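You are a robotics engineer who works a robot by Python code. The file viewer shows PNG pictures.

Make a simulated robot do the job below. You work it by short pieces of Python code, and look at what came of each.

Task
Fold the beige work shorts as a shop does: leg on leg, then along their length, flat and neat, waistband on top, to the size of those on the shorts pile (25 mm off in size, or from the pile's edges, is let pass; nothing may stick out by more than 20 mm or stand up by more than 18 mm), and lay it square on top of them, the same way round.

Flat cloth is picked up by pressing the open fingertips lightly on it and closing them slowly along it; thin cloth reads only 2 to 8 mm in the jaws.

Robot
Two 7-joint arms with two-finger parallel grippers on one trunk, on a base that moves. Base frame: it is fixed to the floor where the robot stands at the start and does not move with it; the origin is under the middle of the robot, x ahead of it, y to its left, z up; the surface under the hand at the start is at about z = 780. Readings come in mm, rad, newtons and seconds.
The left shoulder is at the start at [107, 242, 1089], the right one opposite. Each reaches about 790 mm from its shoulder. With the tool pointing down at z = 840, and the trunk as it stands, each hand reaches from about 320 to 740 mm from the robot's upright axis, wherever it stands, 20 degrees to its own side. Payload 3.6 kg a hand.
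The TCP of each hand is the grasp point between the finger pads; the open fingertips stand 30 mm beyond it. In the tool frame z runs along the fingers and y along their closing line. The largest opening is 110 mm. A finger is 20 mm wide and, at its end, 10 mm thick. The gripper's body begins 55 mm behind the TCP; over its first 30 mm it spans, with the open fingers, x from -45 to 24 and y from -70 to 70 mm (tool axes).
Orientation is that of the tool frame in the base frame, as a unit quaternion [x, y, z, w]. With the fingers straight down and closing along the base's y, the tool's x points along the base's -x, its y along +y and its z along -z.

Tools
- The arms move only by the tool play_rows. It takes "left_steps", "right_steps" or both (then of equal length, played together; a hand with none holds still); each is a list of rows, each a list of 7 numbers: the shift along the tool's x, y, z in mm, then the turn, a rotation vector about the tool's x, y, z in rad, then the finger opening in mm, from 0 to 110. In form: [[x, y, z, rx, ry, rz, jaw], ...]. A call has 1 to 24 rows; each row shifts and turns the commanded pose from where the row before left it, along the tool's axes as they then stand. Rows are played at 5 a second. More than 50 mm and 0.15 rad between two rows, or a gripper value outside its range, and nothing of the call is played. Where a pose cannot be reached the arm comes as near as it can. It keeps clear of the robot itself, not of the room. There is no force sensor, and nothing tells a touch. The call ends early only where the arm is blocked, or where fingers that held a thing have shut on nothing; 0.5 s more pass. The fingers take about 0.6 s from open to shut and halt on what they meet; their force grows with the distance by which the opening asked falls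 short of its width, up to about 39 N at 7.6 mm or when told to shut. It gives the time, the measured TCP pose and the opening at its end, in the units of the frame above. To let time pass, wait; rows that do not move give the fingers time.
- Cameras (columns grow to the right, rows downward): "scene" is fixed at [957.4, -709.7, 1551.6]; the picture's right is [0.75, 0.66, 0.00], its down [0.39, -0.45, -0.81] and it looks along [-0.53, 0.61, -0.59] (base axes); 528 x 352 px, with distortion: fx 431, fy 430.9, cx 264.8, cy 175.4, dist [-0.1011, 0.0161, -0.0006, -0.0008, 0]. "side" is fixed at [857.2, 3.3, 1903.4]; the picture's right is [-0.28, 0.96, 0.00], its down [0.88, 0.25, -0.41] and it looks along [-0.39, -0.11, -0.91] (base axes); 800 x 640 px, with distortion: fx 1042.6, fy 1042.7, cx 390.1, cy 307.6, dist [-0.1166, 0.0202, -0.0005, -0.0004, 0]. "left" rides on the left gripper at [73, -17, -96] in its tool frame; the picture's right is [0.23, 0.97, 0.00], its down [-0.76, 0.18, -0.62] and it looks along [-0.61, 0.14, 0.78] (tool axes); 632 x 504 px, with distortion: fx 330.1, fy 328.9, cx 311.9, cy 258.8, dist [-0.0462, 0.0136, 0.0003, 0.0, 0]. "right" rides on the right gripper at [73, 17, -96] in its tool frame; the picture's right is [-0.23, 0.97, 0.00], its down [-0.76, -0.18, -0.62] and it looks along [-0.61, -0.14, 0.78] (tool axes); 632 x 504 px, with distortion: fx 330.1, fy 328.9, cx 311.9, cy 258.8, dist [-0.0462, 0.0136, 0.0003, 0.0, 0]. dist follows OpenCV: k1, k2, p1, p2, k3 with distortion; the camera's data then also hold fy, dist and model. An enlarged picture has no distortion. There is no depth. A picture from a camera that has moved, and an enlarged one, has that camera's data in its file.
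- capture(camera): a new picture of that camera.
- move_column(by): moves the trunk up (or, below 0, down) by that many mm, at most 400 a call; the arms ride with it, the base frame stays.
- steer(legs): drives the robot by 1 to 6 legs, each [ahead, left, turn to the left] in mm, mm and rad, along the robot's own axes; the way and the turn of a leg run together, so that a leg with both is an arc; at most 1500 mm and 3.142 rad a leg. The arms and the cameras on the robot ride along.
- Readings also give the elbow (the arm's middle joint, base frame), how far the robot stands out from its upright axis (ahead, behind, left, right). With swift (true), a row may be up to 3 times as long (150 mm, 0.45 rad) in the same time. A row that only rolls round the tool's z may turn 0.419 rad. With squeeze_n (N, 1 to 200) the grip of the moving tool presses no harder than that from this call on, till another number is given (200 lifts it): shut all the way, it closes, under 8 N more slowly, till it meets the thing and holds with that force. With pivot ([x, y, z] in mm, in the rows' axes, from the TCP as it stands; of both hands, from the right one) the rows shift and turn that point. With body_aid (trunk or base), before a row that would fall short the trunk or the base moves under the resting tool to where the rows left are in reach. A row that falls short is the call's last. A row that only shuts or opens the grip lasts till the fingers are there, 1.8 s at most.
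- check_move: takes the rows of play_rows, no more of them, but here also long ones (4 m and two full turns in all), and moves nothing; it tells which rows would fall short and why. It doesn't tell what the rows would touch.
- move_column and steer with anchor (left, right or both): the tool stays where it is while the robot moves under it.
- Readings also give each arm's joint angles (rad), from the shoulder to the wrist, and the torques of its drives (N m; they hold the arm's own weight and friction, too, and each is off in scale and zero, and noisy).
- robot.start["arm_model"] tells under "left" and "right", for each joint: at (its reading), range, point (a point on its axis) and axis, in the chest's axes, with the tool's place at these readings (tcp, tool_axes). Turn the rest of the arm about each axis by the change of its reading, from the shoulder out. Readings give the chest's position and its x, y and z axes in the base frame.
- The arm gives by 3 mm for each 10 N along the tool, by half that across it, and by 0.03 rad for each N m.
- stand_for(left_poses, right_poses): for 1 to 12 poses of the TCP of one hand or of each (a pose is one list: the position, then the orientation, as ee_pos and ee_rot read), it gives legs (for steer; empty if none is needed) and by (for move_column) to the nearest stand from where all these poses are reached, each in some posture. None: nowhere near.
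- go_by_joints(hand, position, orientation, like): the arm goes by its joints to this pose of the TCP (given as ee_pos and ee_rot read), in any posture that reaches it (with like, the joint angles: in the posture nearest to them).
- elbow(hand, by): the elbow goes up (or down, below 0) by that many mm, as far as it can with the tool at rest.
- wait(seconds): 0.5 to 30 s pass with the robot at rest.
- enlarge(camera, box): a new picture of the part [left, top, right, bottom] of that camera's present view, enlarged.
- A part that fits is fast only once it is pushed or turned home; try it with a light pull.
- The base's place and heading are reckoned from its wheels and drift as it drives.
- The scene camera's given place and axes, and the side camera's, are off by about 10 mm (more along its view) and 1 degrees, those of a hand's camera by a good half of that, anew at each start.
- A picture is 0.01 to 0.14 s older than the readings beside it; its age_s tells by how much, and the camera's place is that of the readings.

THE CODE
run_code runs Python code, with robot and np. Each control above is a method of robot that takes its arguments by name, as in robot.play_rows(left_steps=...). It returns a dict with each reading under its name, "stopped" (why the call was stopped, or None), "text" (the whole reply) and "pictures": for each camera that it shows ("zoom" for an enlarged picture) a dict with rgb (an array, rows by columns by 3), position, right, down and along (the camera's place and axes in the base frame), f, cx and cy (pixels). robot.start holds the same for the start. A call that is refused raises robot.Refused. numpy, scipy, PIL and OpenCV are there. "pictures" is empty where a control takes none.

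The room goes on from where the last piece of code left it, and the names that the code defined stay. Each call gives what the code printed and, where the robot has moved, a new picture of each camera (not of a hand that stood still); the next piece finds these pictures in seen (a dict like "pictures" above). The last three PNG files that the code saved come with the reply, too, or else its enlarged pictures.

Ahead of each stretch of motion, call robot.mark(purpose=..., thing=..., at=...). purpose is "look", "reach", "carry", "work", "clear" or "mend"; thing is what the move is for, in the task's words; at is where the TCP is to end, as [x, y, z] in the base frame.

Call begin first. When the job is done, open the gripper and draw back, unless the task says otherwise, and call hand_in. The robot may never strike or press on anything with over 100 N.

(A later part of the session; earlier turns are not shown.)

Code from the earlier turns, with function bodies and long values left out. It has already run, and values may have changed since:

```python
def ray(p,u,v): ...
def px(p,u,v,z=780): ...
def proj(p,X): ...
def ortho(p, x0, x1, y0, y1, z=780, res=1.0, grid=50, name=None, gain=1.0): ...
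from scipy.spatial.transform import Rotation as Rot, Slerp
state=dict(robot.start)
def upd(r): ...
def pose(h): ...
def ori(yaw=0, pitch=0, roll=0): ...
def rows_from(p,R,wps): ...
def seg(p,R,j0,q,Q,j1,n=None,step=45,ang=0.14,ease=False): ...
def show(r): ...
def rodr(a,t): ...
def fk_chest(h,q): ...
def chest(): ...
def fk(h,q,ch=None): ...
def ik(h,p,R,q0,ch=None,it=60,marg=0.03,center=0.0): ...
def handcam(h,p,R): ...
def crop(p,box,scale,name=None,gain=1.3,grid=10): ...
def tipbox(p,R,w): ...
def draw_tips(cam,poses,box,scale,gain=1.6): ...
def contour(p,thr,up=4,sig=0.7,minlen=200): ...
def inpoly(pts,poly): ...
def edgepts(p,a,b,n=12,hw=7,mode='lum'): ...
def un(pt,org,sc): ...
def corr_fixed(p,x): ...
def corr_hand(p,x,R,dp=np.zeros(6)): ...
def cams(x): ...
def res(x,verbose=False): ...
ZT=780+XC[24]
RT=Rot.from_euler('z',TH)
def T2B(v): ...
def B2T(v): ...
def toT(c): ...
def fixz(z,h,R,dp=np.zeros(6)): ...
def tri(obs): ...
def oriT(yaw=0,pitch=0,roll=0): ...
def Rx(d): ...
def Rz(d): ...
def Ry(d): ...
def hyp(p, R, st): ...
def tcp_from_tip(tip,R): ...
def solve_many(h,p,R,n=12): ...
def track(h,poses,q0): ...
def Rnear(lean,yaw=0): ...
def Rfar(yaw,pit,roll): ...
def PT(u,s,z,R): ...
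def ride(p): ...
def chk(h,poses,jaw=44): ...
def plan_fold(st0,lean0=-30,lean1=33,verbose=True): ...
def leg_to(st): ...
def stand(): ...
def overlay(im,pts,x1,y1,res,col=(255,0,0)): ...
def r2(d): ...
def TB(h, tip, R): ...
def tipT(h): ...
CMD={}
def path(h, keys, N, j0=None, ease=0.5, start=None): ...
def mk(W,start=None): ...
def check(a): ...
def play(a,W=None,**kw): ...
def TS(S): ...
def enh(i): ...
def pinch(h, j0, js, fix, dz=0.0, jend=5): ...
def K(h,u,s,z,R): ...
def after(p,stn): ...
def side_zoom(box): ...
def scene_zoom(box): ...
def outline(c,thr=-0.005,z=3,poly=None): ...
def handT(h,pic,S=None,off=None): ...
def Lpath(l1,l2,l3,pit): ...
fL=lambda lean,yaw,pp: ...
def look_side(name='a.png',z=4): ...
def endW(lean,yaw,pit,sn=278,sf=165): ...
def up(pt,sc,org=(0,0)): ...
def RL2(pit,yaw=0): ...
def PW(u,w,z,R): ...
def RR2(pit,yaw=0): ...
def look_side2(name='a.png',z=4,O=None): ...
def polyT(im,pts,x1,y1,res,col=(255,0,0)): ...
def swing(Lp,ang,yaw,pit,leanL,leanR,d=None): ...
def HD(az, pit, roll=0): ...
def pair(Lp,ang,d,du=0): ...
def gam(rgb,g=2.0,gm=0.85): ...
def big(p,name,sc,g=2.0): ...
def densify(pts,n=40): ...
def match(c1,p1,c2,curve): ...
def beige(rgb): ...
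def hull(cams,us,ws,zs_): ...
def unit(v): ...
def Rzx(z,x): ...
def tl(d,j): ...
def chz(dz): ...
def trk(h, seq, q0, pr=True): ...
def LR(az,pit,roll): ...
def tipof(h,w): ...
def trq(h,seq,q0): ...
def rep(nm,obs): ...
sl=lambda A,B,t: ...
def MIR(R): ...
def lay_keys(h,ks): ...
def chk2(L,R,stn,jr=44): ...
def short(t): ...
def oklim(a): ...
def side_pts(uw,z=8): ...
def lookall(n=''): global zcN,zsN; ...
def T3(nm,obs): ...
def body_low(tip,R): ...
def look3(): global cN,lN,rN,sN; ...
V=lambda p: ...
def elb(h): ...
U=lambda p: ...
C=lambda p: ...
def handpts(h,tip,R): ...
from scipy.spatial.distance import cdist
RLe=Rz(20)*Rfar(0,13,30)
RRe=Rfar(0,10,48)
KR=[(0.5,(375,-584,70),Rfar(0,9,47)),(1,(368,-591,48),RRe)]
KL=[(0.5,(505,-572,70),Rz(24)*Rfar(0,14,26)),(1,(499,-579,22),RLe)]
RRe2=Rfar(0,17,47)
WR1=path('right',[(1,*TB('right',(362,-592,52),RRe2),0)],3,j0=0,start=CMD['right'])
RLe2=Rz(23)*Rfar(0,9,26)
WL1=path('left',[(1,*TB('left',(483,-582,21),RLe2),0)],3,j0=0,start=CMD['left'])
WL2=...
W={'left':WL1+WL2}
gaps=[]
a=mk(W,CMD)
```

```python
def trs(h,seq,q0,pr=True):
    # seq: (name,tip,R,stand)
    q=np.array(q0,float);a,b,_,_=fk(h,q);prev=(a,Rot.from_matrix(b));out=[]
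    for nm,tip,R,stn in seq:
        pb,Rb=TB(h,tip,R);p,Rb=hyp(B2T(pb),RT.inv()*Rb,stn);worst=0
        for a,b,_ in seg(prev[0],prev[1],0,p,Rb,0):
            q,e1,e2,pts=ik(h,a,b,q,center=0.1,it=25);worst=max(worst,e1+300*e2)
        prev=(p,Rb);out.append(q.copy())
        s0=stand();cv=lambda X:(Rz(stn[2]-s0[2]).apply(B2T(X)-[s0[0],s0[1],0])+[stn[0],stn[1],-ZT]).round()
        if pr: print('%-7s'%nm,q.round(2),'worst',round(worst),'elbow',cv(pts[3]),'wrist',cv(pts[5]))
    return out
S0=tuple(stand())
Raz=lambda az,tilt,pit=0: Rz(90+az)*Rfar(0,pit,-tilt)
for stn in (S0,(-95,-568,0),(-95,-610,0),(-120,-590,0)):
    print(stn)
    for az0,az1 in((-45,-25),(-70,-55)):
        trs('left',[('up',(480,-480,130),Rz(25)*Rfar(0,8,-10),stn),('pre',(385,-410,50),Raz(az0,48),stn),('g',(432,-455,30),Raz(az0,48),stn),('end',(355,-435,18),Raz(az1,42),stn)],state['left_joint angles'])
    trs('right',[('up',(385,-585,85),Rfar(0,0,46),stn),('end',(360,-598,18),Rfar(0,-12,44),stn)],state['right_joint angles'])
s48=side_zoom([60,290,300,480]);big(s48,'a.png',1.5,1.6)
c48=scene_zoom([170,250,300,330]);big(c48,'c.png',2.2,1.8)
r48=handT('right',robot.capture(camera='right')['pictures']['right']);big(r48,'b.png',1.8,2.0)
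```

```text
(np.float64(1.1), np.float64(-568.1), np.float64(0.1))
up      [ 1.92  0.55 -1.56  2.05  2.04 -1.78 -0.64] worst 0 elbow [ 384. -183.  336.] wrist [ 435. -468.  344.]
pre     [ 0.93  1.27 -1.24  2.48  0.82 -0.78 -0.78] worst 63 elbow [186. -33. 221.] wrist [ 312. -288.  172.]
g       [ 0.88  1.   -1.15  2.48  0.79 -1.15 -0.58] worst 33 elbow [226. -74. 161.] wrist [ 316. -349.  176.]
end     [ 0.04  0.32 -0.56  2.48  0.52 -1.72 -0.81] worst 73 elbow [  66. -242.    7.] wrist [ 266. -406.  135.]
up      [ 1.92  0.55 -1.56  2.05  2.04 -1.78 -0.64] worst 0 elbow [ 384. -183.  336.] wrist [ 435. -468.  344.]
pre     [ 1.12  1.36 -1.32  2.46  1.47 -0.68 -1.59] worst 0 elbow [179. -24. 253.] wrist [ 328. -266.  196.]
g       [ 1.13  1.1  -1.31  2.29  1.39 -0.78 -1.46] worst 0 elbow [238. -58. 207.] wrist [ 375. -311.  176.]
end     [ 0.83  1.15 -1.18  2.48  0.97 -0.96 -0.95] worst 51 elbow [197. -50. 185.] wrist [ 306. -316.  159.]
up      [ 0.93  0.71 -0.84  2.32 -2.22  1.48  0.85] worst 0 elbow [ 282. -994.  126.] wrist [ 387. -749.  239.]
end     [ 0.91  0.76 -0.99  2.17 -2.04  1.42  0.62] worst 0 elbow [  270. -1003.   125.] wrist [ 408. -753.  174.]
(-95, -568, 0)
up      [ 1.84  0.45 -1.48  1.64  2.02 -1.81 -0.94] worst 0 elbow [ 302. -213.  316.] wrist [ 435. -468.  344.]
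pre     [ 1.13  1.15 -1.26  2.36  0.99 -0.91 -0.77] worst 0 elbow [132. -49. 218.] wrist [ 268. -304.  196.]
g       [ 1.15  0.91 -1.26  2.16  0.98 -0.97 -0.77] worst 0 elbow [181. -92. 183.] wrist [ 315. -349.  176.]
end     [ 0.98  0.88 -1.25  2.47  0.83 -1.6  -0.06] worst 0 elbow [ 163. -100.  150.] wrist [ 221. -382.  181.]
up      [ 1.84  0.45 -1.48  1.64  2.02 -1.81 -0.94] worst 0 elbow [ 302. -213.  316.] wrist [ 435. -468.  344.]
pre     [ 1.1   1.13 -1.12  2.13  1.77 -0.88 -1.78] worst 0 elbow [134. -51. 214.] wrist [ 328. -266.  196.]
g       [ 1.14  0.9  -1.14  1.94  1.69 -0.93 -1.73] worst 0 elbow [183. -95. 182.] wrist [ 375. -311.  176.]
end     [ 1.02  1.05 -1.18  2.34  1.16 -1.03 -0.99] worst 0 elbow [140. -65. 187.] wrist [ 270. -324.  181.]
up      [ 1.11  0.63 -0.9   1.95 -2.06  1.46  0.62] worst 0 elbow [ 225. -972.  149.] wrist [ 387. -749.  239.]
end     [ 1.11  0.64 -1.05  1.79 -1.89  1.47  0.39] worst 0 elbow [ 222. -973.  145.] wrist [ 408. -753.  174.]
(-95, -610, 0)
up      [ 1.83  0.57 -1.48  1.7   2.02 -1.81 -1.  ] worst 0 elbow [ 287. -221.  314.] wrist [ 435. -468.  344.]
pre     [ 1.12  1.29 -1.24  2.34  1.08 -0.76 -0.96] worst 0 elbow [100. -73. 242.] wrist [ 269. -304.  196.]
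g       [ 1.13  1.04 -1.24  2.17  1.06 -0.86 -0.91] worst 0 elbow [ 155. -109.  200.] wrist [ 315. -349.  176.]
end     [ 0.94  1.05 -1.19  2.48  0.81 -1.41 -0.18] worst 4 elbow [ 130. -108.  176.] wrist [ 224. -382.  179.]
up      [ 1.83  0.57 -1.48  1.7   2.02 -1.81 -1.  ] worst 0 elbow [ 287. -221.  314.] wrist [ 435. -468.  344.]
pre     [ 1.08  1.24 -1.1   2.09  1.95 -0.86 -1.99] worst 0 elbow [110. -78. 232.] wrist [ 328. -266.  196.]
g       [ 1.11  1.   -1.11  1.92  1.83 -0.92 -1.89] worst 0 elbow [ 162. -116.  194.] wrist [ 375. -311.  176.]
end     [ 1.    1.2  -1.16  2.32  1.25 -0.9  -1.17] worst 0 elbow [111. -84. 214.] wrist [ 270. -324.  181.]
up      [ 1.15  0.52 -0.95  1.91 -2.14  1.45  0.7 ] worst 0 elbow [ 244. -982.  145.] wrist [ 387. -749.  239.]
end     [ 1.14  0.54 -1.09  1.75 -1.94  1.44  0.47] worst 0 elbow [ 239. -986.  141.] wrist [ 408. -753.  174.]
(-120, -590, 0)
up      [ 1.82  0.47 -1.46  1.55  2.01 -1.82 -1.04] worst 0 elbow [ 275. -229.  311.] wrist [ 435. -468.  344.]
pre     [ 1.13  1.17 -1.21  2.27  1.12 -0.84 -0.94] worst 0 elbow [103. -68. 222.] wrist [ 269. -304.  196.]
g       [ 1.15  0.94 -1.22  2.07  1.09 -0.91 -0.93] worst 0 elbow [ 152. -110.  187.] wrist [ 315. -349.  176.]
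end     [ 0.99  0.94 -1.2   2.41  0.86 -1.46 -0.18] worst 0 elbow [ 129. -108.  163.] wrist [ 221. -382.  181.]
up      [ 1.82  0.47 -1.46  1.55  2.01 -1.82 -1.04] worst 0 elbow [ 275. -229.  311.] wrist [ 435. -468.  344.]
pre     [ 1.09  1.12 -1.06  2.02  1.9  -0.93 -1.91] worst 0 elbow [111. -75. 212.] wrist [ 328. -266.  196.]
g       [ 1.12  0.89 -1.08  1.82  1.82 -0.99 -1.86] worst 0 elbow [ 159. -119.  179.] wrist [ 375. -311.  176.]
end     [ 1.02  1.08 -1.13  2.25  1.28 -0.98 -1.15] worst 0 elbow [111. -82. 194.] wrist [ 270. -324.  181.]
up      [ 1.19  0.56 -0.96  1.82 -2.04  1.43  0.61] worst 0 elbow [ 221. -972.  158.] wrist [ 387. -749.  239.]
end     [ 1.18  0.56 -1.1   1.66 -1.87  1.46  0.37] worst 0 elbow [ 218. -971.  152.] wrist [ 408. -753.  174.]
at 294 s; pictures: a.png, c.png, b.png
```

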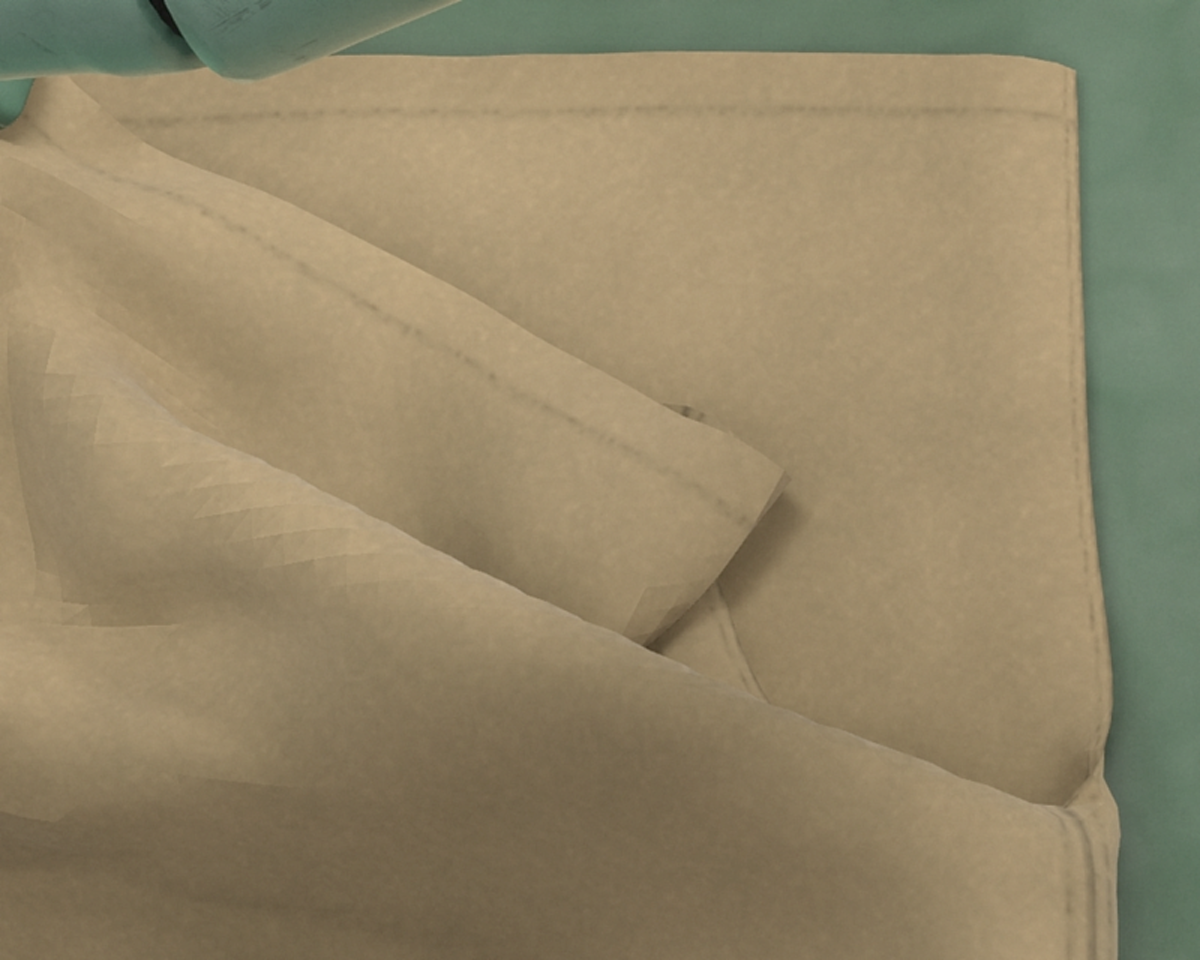

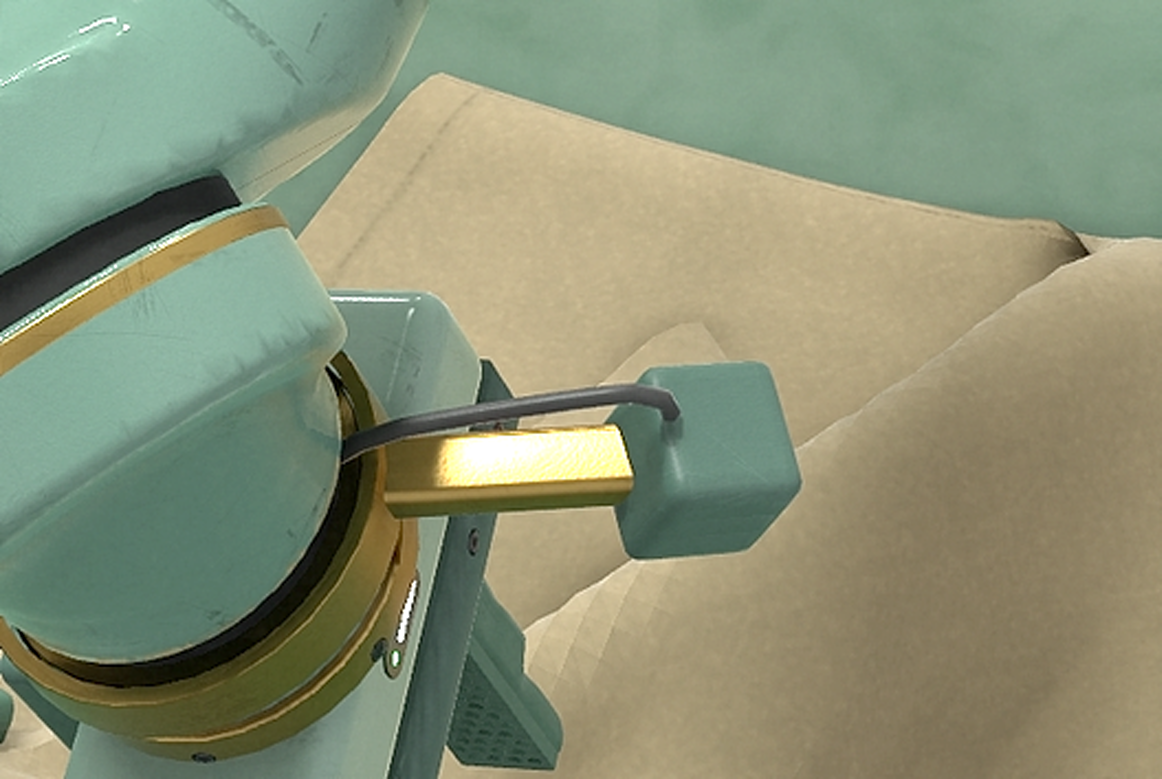

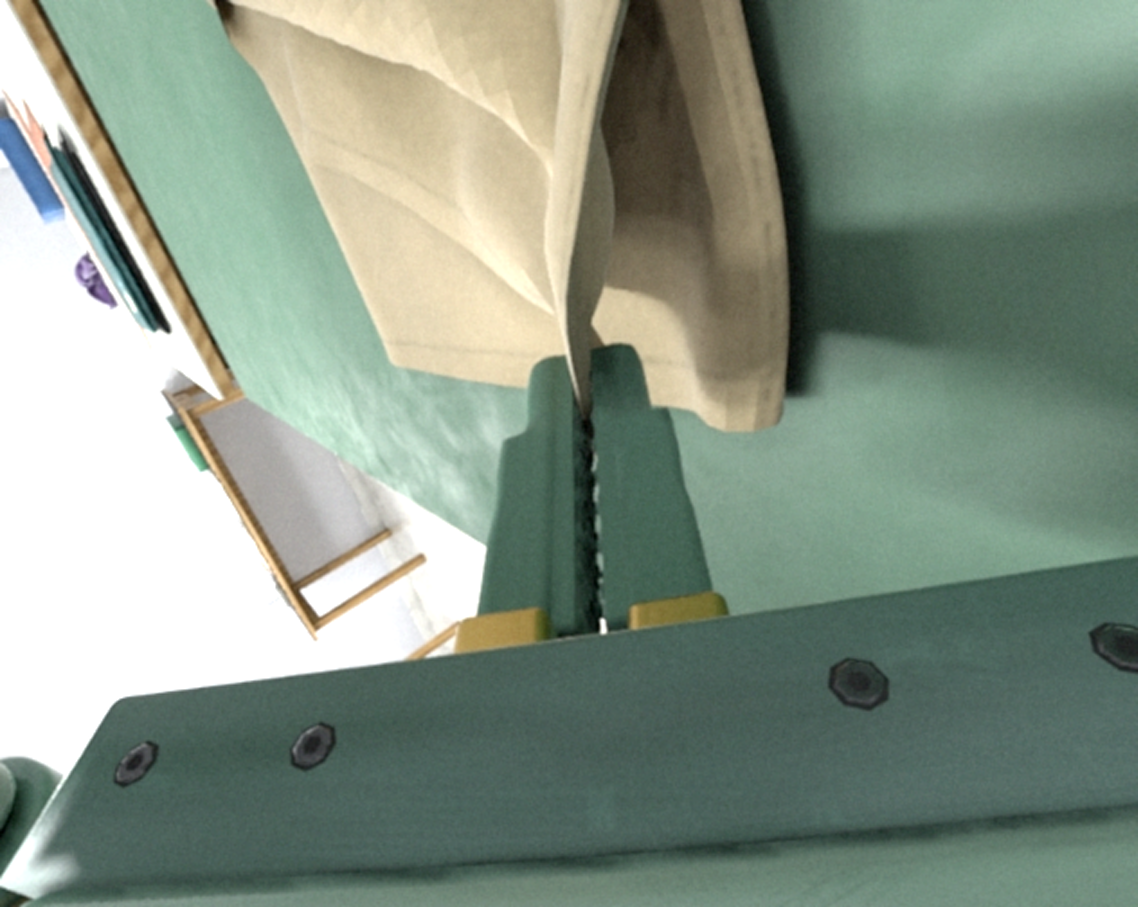

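```python
Rh=Raz(-50,48)
WL=path('left',[(0.45,*TB('left',(500,-505,122),Rz(26)*Rfar(0,6,-14)),46),(1,*TB('left',(505,-392,80),Rh),50)],14,start=CMD['left'],ease=0.4)
WR0=path('right',[(1,*TB('right',(386,-585,85),Rfar(0,0,46)),0)],8,j0=0,start=CMD['right'])
WR=[(CMD['right'][0],CMD['right'][1],0)]*6+WR0
W={'left':WL,'right':WR}
gaps=[cdist(handpts('right',tipof('right',wr),RT.inv()*wr[1]),handpts('left',tipof('left',wl),RT.inv()*wl[1])).min() for wr,wl in zip(WR,WL)]
print(np.round(gaps))
trk('left',[('a',(500,-505,122),Rz(26)*Rfar(0,6,-14),0),('b',(505,-392,80),Rh,0)],state['left_joint angles'])
a=mk(W,CMD)
robot.mark(purpose='mend',thing='beige work shorts: inner hem corner of the top leg',at=list(map(float,TB('left',(432,-450,30),Rh)[0])))
if oklim(a) and check(a) and min(gaps)>30:
    r=play(a,W)
    leg=leg_to((-120,-590,0));print(leg)
    r=upd(robot.steer(legs=[leg],anchor='right'));print(r['stopped'],stand(),tipT('left').round(1),tipT('right').round(1),r['right_width'],elb('left').round(),elb('right').round())
    for h in('left','right'):CMD[h]=pose(h)
    s49=side_zoom([20,280,300,480]);big(s49,'a.png',1.5,1.6)
    c49=scene_zoom([150,240,310,345]);big(c49,'c.png',2.2,1.8)
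    l49=handT('left',robot.enlarge(camera='left',box=[100,0,560,360])['pictures']['zoom']);big(l49,'b.png',1.8,2.0)
```

```text
[ 49.  60.  76.  90.  99. 111. 120. 127. 136. 146. 158. 171. 184. 196.]
a        [ 1.84  0.51 -1.51  1.96  1.96 -1.72 -0.69] err 0 0.0 worst 0 0.0 elbow [ 390. -195.  315.] wrist [ 455. -477.  333.]
b        [ 1.24  1.19 -1.22  2.26  1.34 -0.85 -1.11] err 0 0.0 worst 0 0.0 elbow [227. -43. 239.] wrist [ 399. -276.  226.]
left 14 max step 20.6 0.098
right 14 max step 7.1 0.028
every row is in reach
stopped None t 298.2 chest [223.1, -526.3, 1093.9]
left tip [ 505.6 -391.8   80.1] width 50.9 q [1.278, 1.192, -1.255, 2.264, 1.34, -0.85, -1.101] tau [13.43, 4.71, 4.13, 2.67, -0.07, 0.55, -0.1]
   off from aim [0.7 0.1 0.2] [ 0.004  0.002 -0.   ]
right tip [ 386.  -586.    85.4] width 2.5 q [0.881, 0.67, -0.768, 2.323, -2.276, 1.574, 0.806] tau [10.44, 1.66, 4.57, 2.49, 0.22, -0.57, -0.04]
   off from aim [ 0.  -0.8  0.6] [-0.006 -0.001 -0.002]
[-121.08746647179402, -21.808104124296676, -0.001174201449364476]
None [-127.4 -586.4    0.2] [ 382.7 -414.9   80.1] [ 384.  -586.8   85.1] 2.5 [106. -66. 243.] [ 214. -957.  135.]
at 301 s; pictures: scene, right, left, side, a.png, c.png, b.png
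```

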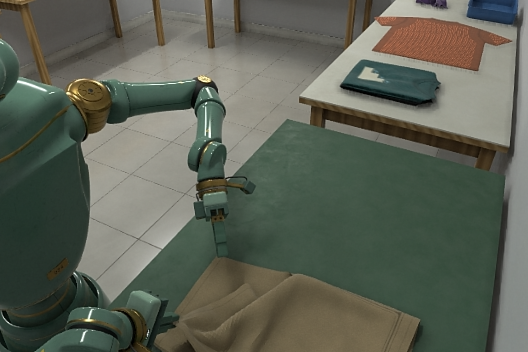

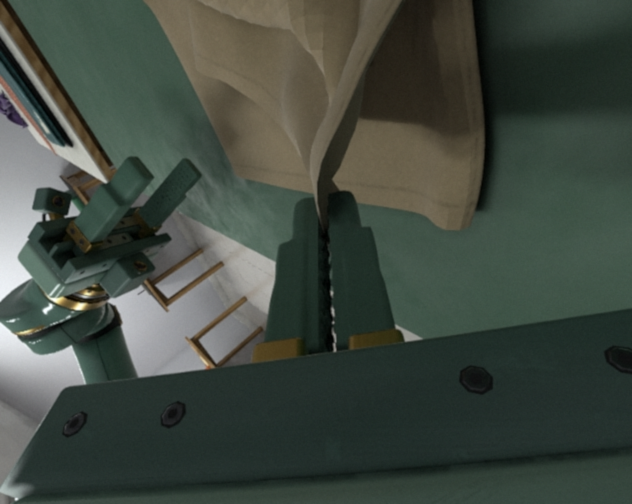

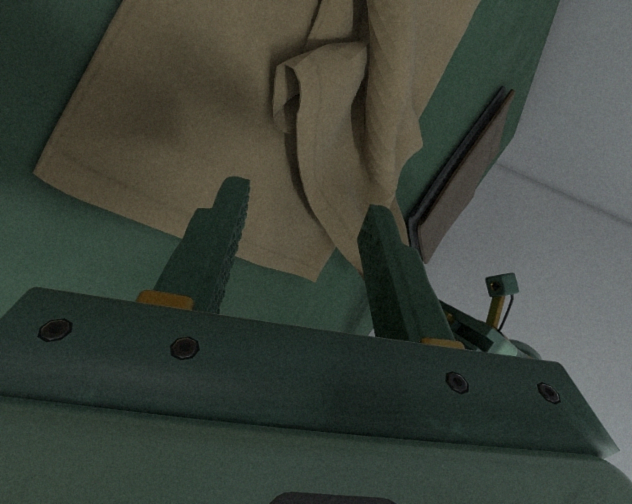

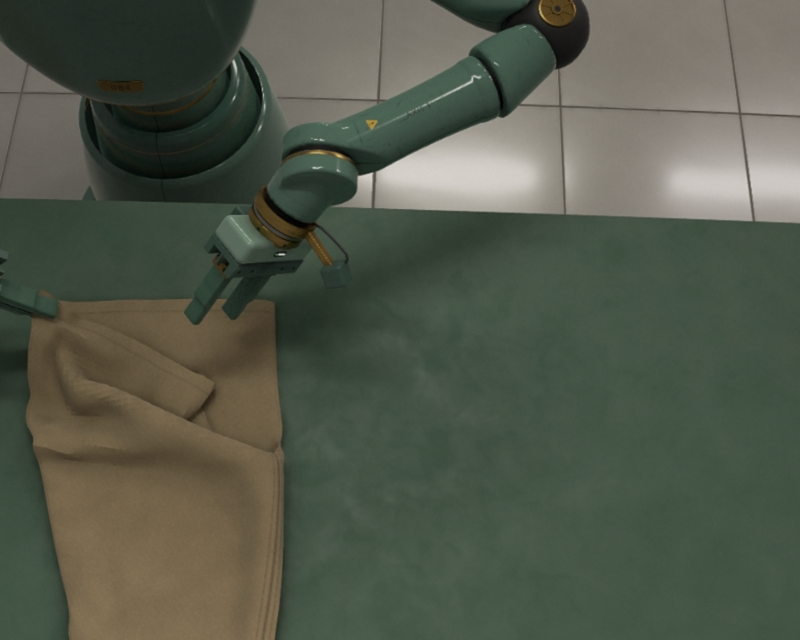

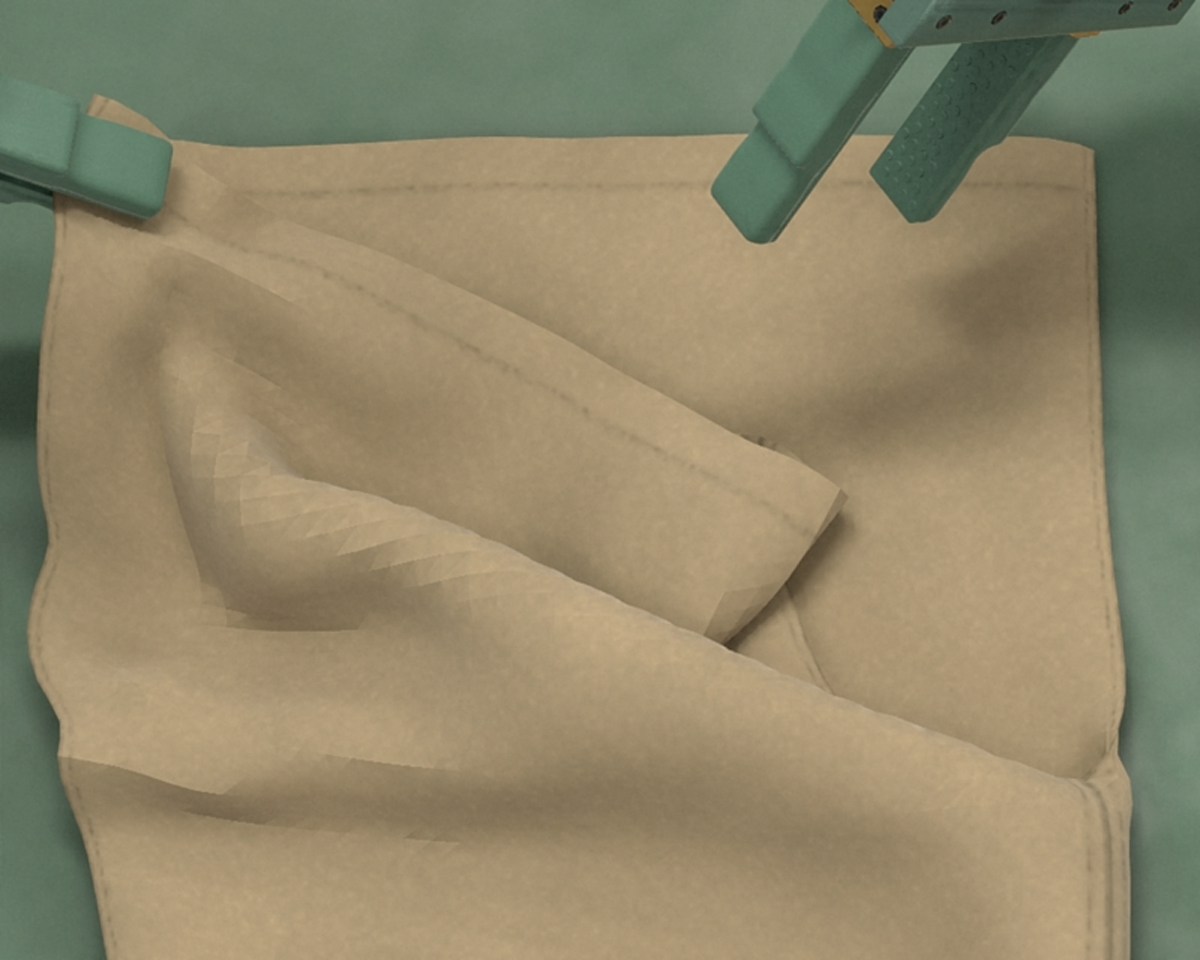

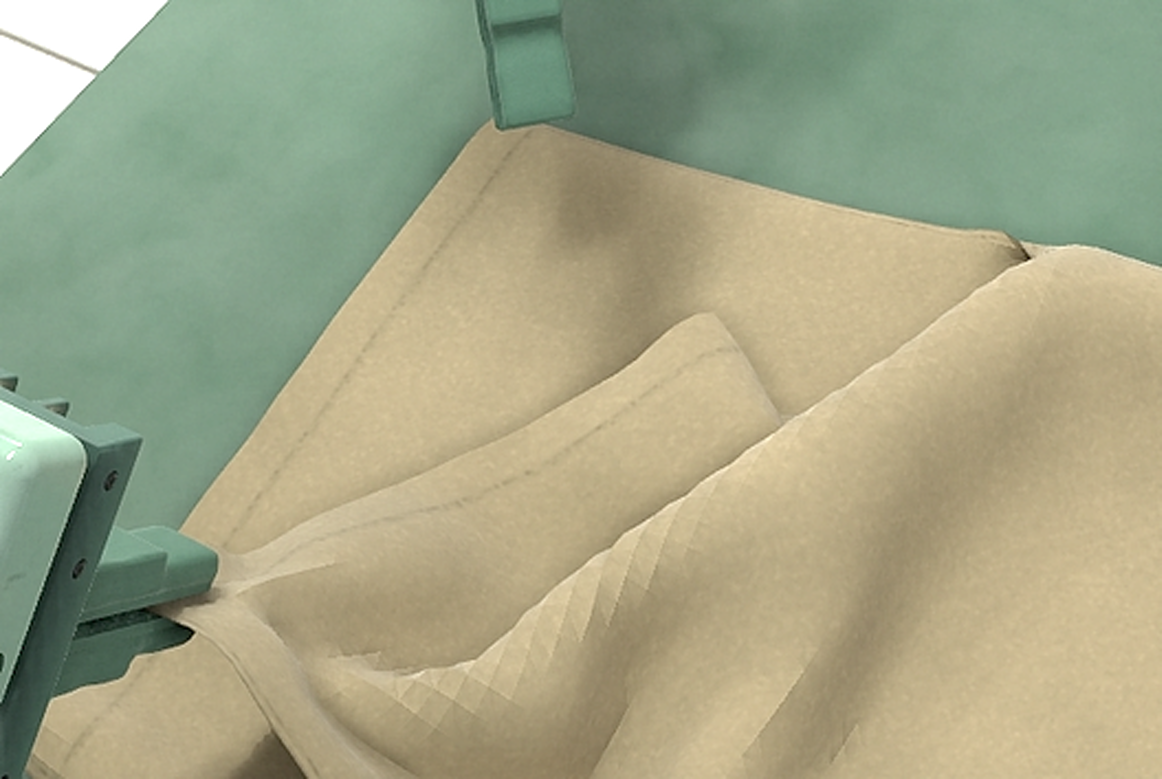

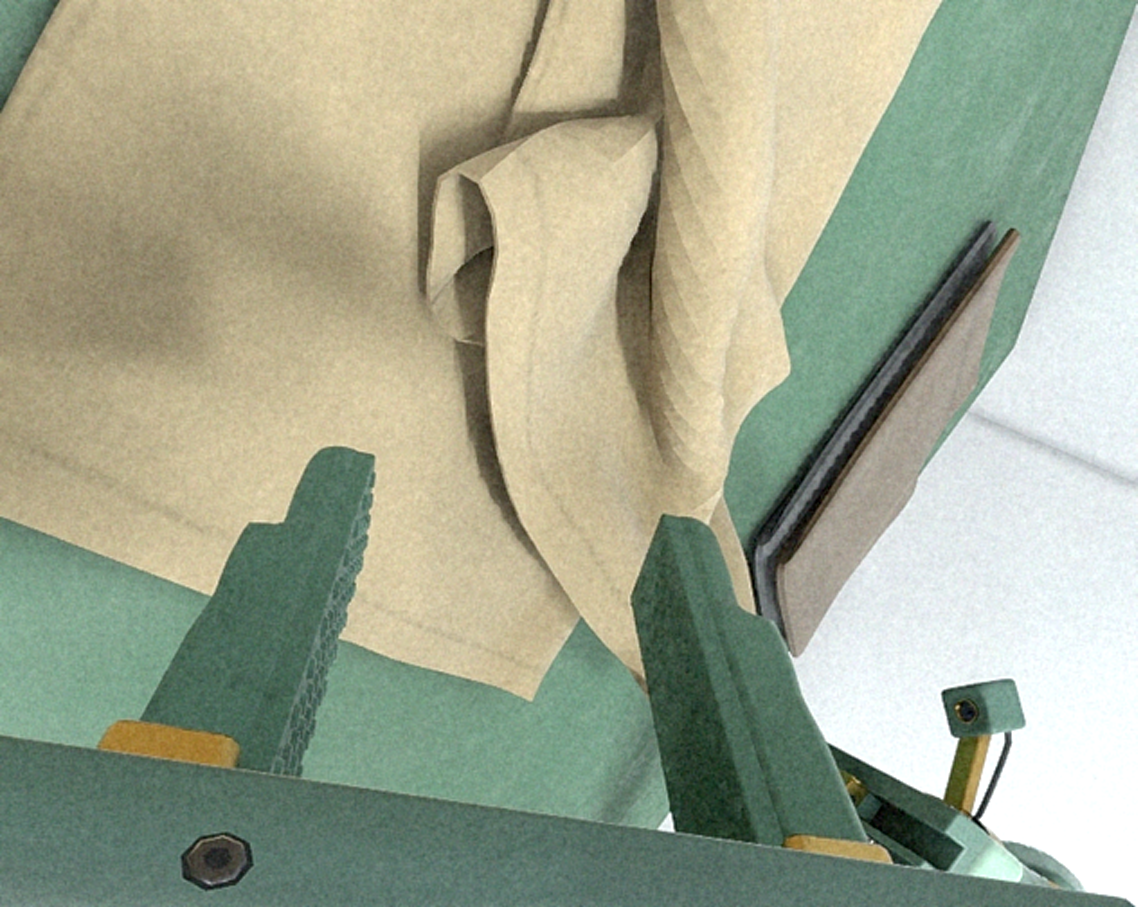

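```python
U=lambda p:up(p,1.8);C=lambda p:up(p,2.2);V=lambda p:up(p,1.5)
t=tipT('left');Rm=RT.inv()*pose('left')[1];j=state['left_width']/2
print(Rm.as_matrix().T.round(2))
for nm,o in(('-y far',[10,-j,0]),('-y near',[-10,-j,0]),('+y far',[10,j,0]),('+y near',[-10,j,0])):
    X=t+Rm.apply(o);print(nm,X.round(),(proj(l49,X+[0,0,ZT])*1.8).round(),(proj(s49,X+[0,0,ZT])*1.5).round(),(proj(c49,X+[0,0,ZT])*2.2).round())
T3('low far',[(l49,U((374,456))),(s49,V((915,222)))])
T3('B inner',[(s49,V((1093,150))),(c49,C((497,120)))])
print('B outer corner',px(l49,*U((534,699)),z=ZT+3).round())
T3('fold top',[(l49,U((480,182))),(s49,V((840,490)))])
T3('fold top sc',[(c49,C((705,313))),(s49,V((840,490)))])
T3('fold low',[(l49,U((440,178))),(s49,V((848,495)))])
hs=densify([V(p) for p in [(170,148),(250,205),(350,245),(450,285),(550,335),(650,388),(740,435),(790,457),(840,490)]])
for p in [(494,215),(494,260),(489,300),(487,345),(490,400),(500,470),(520,525),(550,572),(580,617),(640,685)]:
    b=match(l49,U(p),s49,hs);print('hem',p,(b[1]-[0,0,ZT]).round(),round(b[0],1))
hc=densify([C(p) for p in [(220,555),(260,550),(310,517),(420,472),(520,425),(600,382),(650,345),(690,317),(705,313)]])
for p in [(790,457),(740,435),(650,388),(550,335),(450,285),(350,245)]:
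    b=match(s49,V(p),c49,hc);print('hem sc',p,(b[1]-[0,0,ZT]).round(),round(b[0],1))
print('under',[px(l49,*U(p),z=ZT+5).round()[:2] for p in [(440,178),(428,295),(455,340),(482,347)]])
```

```text
[[ 0.77  0.64  0.  ]
 [ 0.43 -0.52  0.74]
 [ 0.48 -0.57 -0.67]]
-y far [ 379. -395.   61.] [388. 454.] [911. 214.] [553. 112.]
-y near [ 364. -408.   61.] [375. 550.] [869. 160.] [488. 123.]
+y far [ 401. -422.   99.] [668. 514.] [779. 231.] [562. 110.]
+y near [ 386. -435.   99.] [634. 601.] [736. 175.] [494. 122.]
low far [ 379. -396.   58.] [4.4, 3.2]
B inner [ 330. -358.   -4.] [0.3, 0.1]
B outer corner [ 339. -660.  785.]
fold top [ 441. -416.   19.] [4.1, 3.2]
fold top sc [ 442. -414.   23.] [1.3, 2.2]
fold low [ 439. -415.    8.] [4.7, 3.8]
hem (494, 215) [ 438. -422.   22.] 0.2
hem (494, 260) [ 433. -431.   22.] 0.3
hem (489, 300) [ 428. -442.   18.] 0.3
hem (487, 345) [ 422. -453.   16.] 0.5
hem (490, 400) [ 414. -470.   15.] 0.3
hem (500, 470) [ 402. -493.   16.] 0.3
hem (520, 525) [ 394. -513.   22.] 0.6
hem (550, 572) [ 388. -533.   31.] 0.1
hem (580, 617) [ 382. -556.   40.] 0.2
hem (640, 685) [ 376. -583.   66.] 0.4
hem sc (790, 457) [ 435. -428.   23.] 0.1
hem sc (740, 435) [ 428. -442.   21.] 0.1
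hem sc (650, 388) [ 416. -468.   21.] 0.3
hem sc (550, 335) [ 403. -496.   27.] 0.3
hem sc (450, 285) [ 394. -522.   37.] 0.2
hem sc (350, 245) [ 388. -547.   48.] 0.1
under [array([ 439., -420.]), array([ 421., -438.]), array([ 419., -455.]), array([ 424., -466.])]
at 301 s; pictures: none, as the robot has not moved
```

```python
fL=unit([0.62,-0.43,-0.66]);Rh2=Rzx(fL,[0.38,0.85,-0.3]);print(Rh2.as_matrix().T.round(2))
RRu=Rz(-12)*Rfar(0,-4,42)
WR=path('right',[(1,*TB('right',(412,-574,165),RRu),0)],7,j0=0,start=CMD['right'])
WL=path('left',[(1,*TB('left',(388,-428,62),Rh2),50)],7,start=CMD['left'])
W={'left':WL,'right':WR}
print(np.round([cdist(handpts('right',tipof('right',wr),RT.inv()*wr[1]),handpts('left',tipof('left',wl),RT.inv()*wl[1])).min() for wr,wl in zip(WR,WL)]))
trk('left',[('pre',(388,-428,62),Rh2,0),('g',(440,-460,38),Rh2,0),('e',(355,-425,20),Raz(-18,42),0)],state['left_joint angles'])
trk('right',[('a',(412,-574,165),RRu,0)],state['right_joint angles'])
a=mk(W,CMD)
if oklim(a) and check(a):
    r=play(a,W)
    s49=side_zoom([20,280,300,480]);big(s49,'a.png',1.5,1.6)
    c49=scene_zoom([150,240,310,345]);big(c49,'c.png',2.2,1.8)
    l49=handT('left',robot.enlarge(camera='left',box=[130,0,530,320])['pictures']['zoom']);big(l49,'b.png',1.8,2.0)
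```

```text
[[ 0.35  0.9  -0.26]
 [ 0.71 -0.07  0.71]
 [ 0.62 -0.43 -0.66]]
[146. 145. 144. 142. 136. 132. 130.]
pre      [ 1.1   1.07 -1.16  2.34  0.93 -1.1  -0.17] err 0 0.0 worst 0 0.0 elbow [119. -85. 201.] wrist [ 251. -343.  206.]
g        [ 1.12  0.87 -1.18  2.12  0.92 -1.09 -0.24] err 0 0.0 worst 0 0.0 elbow [ 158. -124.  173.] wrist [ 303. -375.  182.]
e        [ 1.04  0.94 -1.26  2.42  0.85 -1.58  0.01] err 0 0.0 worst 0 0.0 elbow [ 135. -111.  168.] wrist [ 214. -389.  183.]
a        [ 1.39  0.46 -0.92  1.76 -2.14  1.63  0.83] err 0 0.0 worst 0 0.0 elbow [ 256. -944.  203.] wrist [ 398. -726.  330.]
left 7 max step 4.6 0.104
right 7 max step 15.8 0.032
every row is in reach
stopped None t 303.5 chest [109.4, -578.5, 1093.7]
left tip [ 387.7 -428.3   61.9] width 50.9 q [1.101, 1.072, -1.171, 2.349, 0.92, -1.094, -0.162] tau [11.79, 4.99, 3.74, 3.18, -0.31, 0.23, -0.09]
   off from aim [-0.4 -0.2 -0.2] [-0.003 -0.004 -0.   ]
right tip [ 412.1 -573.9  165.3] width 2.5 q [1.335, 0.414, -0.836, 1.759, -2.227, 1.723, 0.778] tau [15.93, 0.43, 5.94, 2.28, 0.27, -0.46, -0.02]
   off from aim [0.2 0.  0.3] [0.003 0.003 0.007]
at 304 s; pictures: scene, right, left, side, a.png, c.png, b.png
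```

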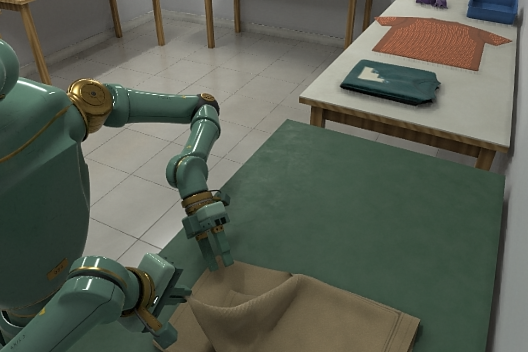

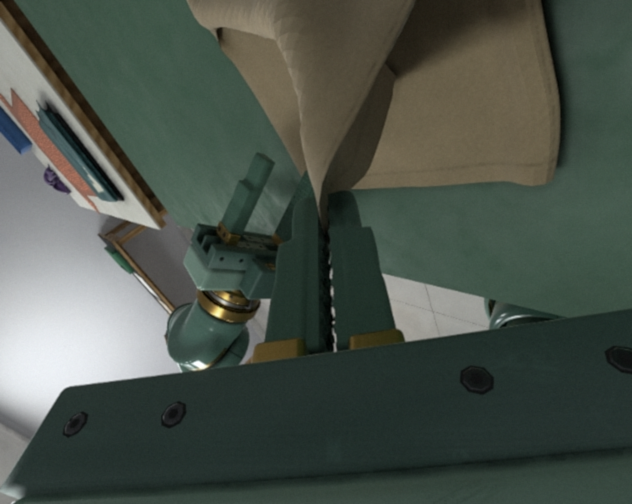

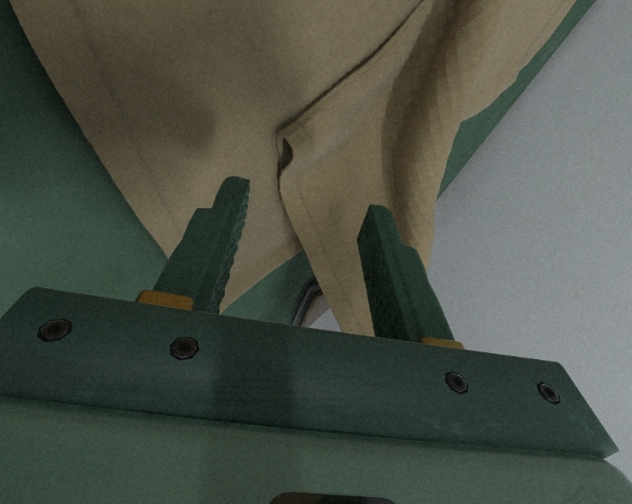

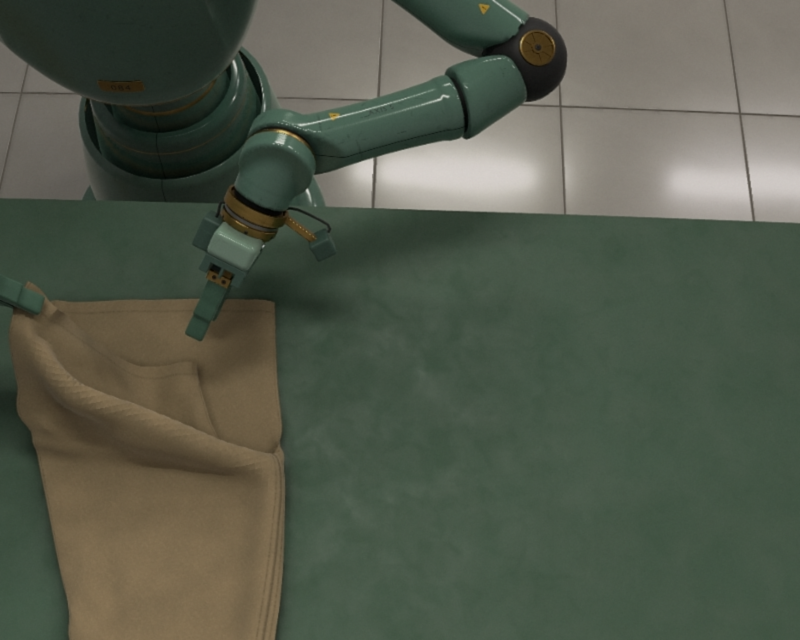

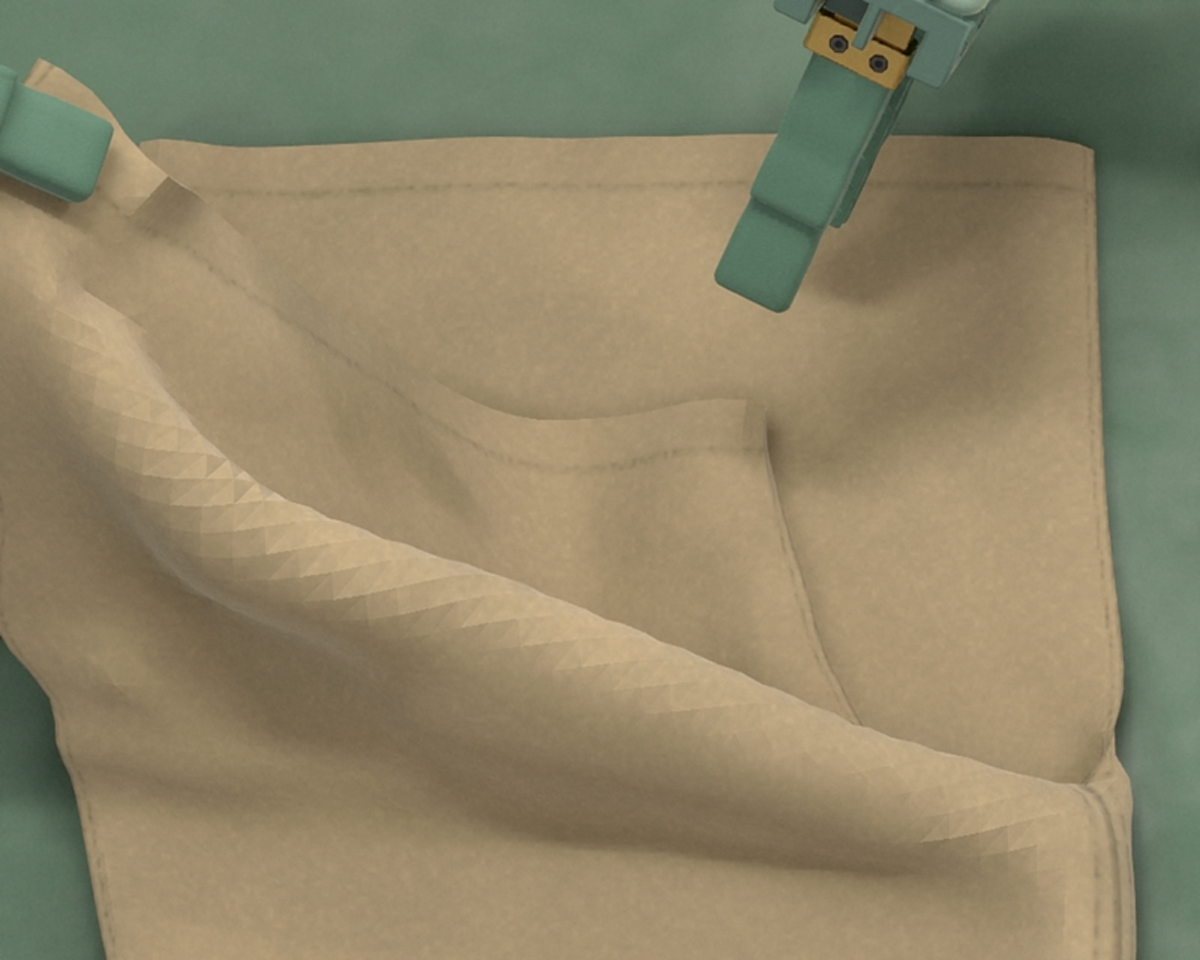

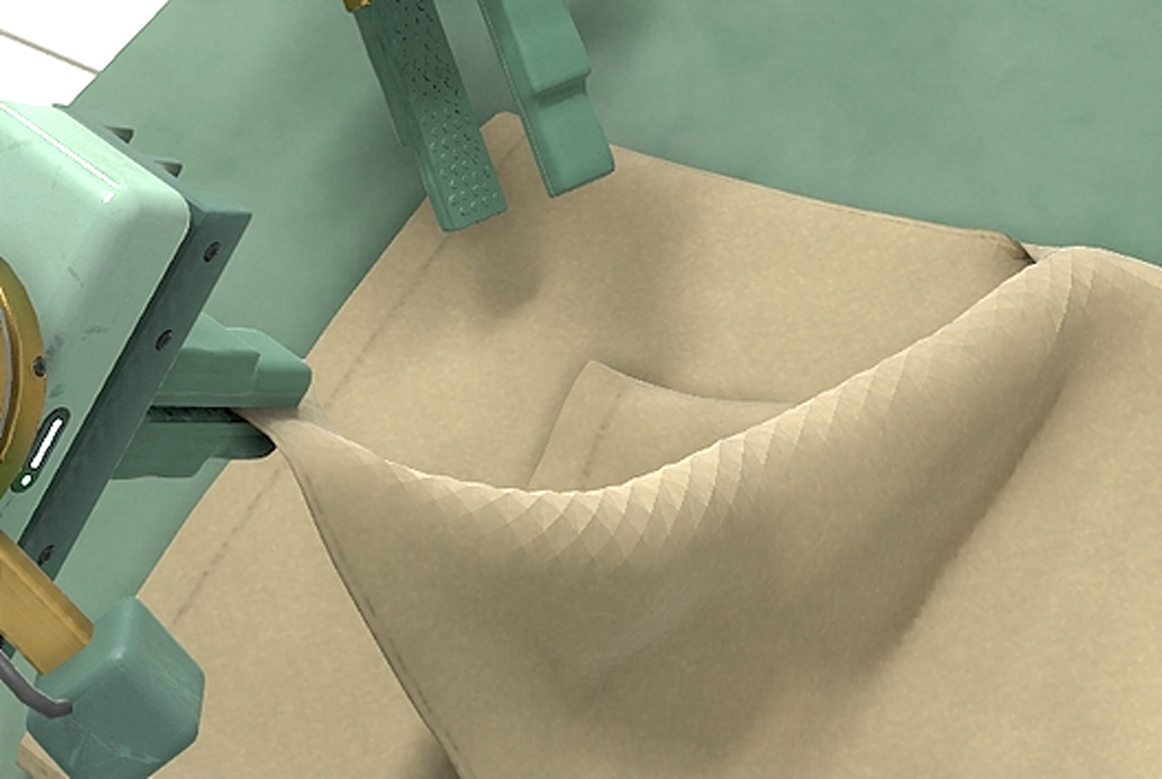

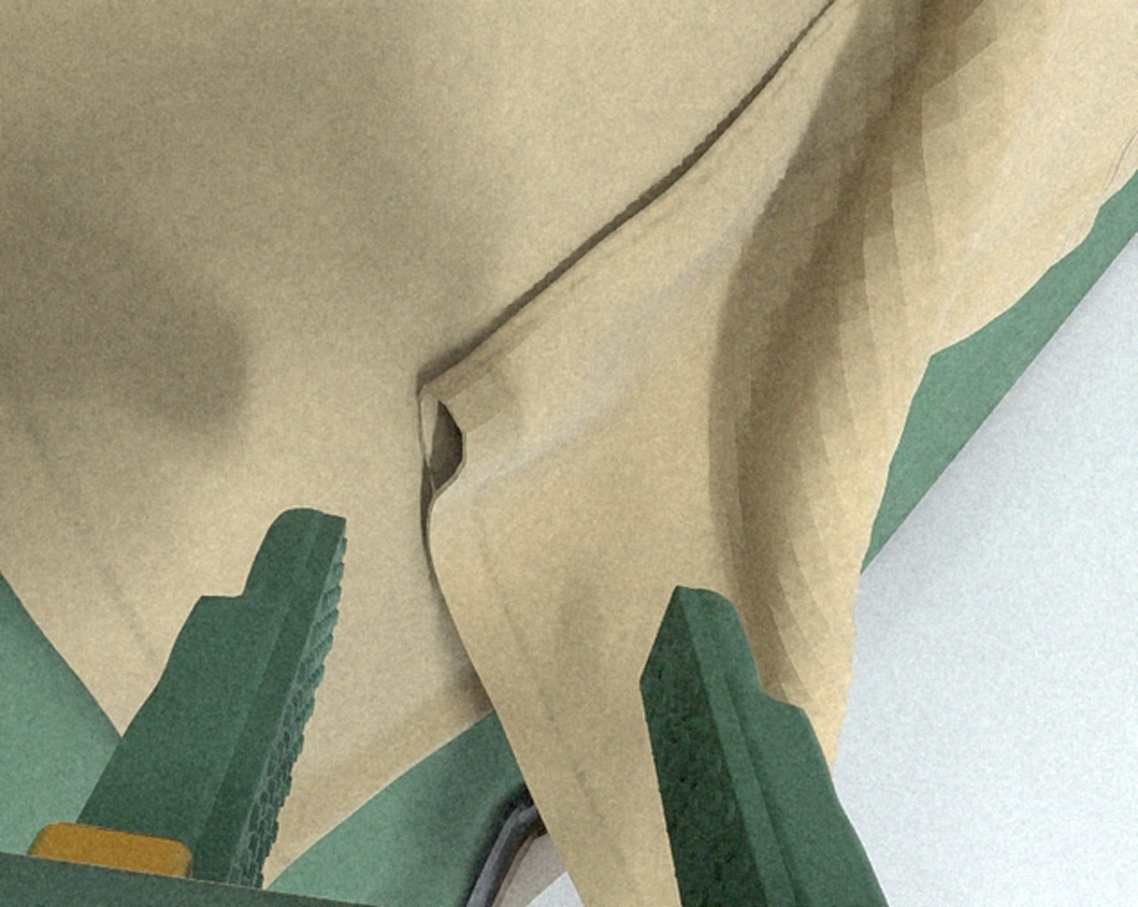

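```python
fL=unit([0.77,-0.08,-0.63]);Rh3=Rzx(fL,[0,0.75,-0.62]);print(Rh3.as_matrix().T.round(2))
RRu=Rz(-12)*Rfar(0,-6,38)
WR=path('right',[(1,*TB('right',(430,-558,203),RRu),0)],6,j0=0,start=CMD['right'])
WL=path('left',[(1,*TB('left',(390,-462,56),Rh3),44)],6,start=CMD['left'])
W={'left':WL,'right':WR}
gaps=np.round([cdist(handpts('right',tipof('right',wr),RT.inv()*wr[1]),handpts('left',tipof('left',wl),RT.inv()*wl[1])).min() for wr,wl in zip(WR,WL)]);print(gaps,'body',body_low((436,-470,32),Rh3),handpts('left',(436,-470,32),Rh3)[84:92,2].min())
o=trk('left',[('pre',(390,-462,56),Rh3,0),('g',(436,-470,32),Rh3,0),('e',(355,-415,20),Raz(-14,42),0)],state['left_joint angles'])
a=mk(W,CMD)
if oklim(a) and check(a) and gaps.min()>40:
    r=play(a,W);print(elb('left').round())
    s49=side_zoom([20,280,300,480]);big(s49,'a.png',1.5,1.6)
    c49=scene_zoom([150,240,310,345]);big(c49,'c.png',2.2,1.8)
    l49=handT('left',robot.enlarge(camera='left',box=[130,0,530,320])['pictures']['zoom']);big(l49,'b.png',1.8,2.0)
```

```text
[[-0.28  0.85 -0.45]
 [ 0.57  0.52  0.63]
 [ 0.77 -0.08 -0.63]]
[126. 120. 114. 110. 108. 107.] body 30.60784045343336 51.77378406986607
pre      [ 0.93  0.62 -1.11  2.36  0.76 -2.    0.85] err 0 0.0 worst 0 0.0 elbow [ 160. -184.  106.] wrist [ 219. -453.  194.]
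g        [ 0.98  0.59 -1.14  2.16  0.68 -1.78  0.75] err 0 0.0 worst 0 0.0 elbow [ 174. -193.  112.] wrist [ 265. -461.  170.]
e        [ 1.07  0.94 -1.3   2.43  0.84 -1.63  0.11] err 0 0.0 worst 0 0.0 elbow [ 137. -109.  173.] wrist [ 211. -388.  183.]
left 6 max step 9.4 0.146
right 6 max step 9.8 0.016
every row is in reach
stopped None t 305.2 chest [109.4, -578.5, 1093.6]
left tip [ 389.2 -462.7   56.3] width 44.8 q [0.93, 0.618, -1.112, 2.361, 0.771, -2.016, 0.866] tau [12.68, 1.13, 3.02, 4.09, -0.46, -0.2, -0.11]
   off from aim [-0.7 -0.8  0.4] [0.001 0.001 0.004]
right tip [ 430.7 -557.7  203.4] width 2.5 q [1.517, 0.319, -0.895, 1.571, -2.197, 1.827, 0.733] tau [16.78, -0.11, 6.63, 1.81, 0.19, -0.47, -0.01]
   off from aim [0.6 0.3 0.4] [-0.    -0.001 -0.003]
[ 161. -185.  106.]
at 306 s; pictures: scene, right, left, side, a.png, c.png, b.png
```

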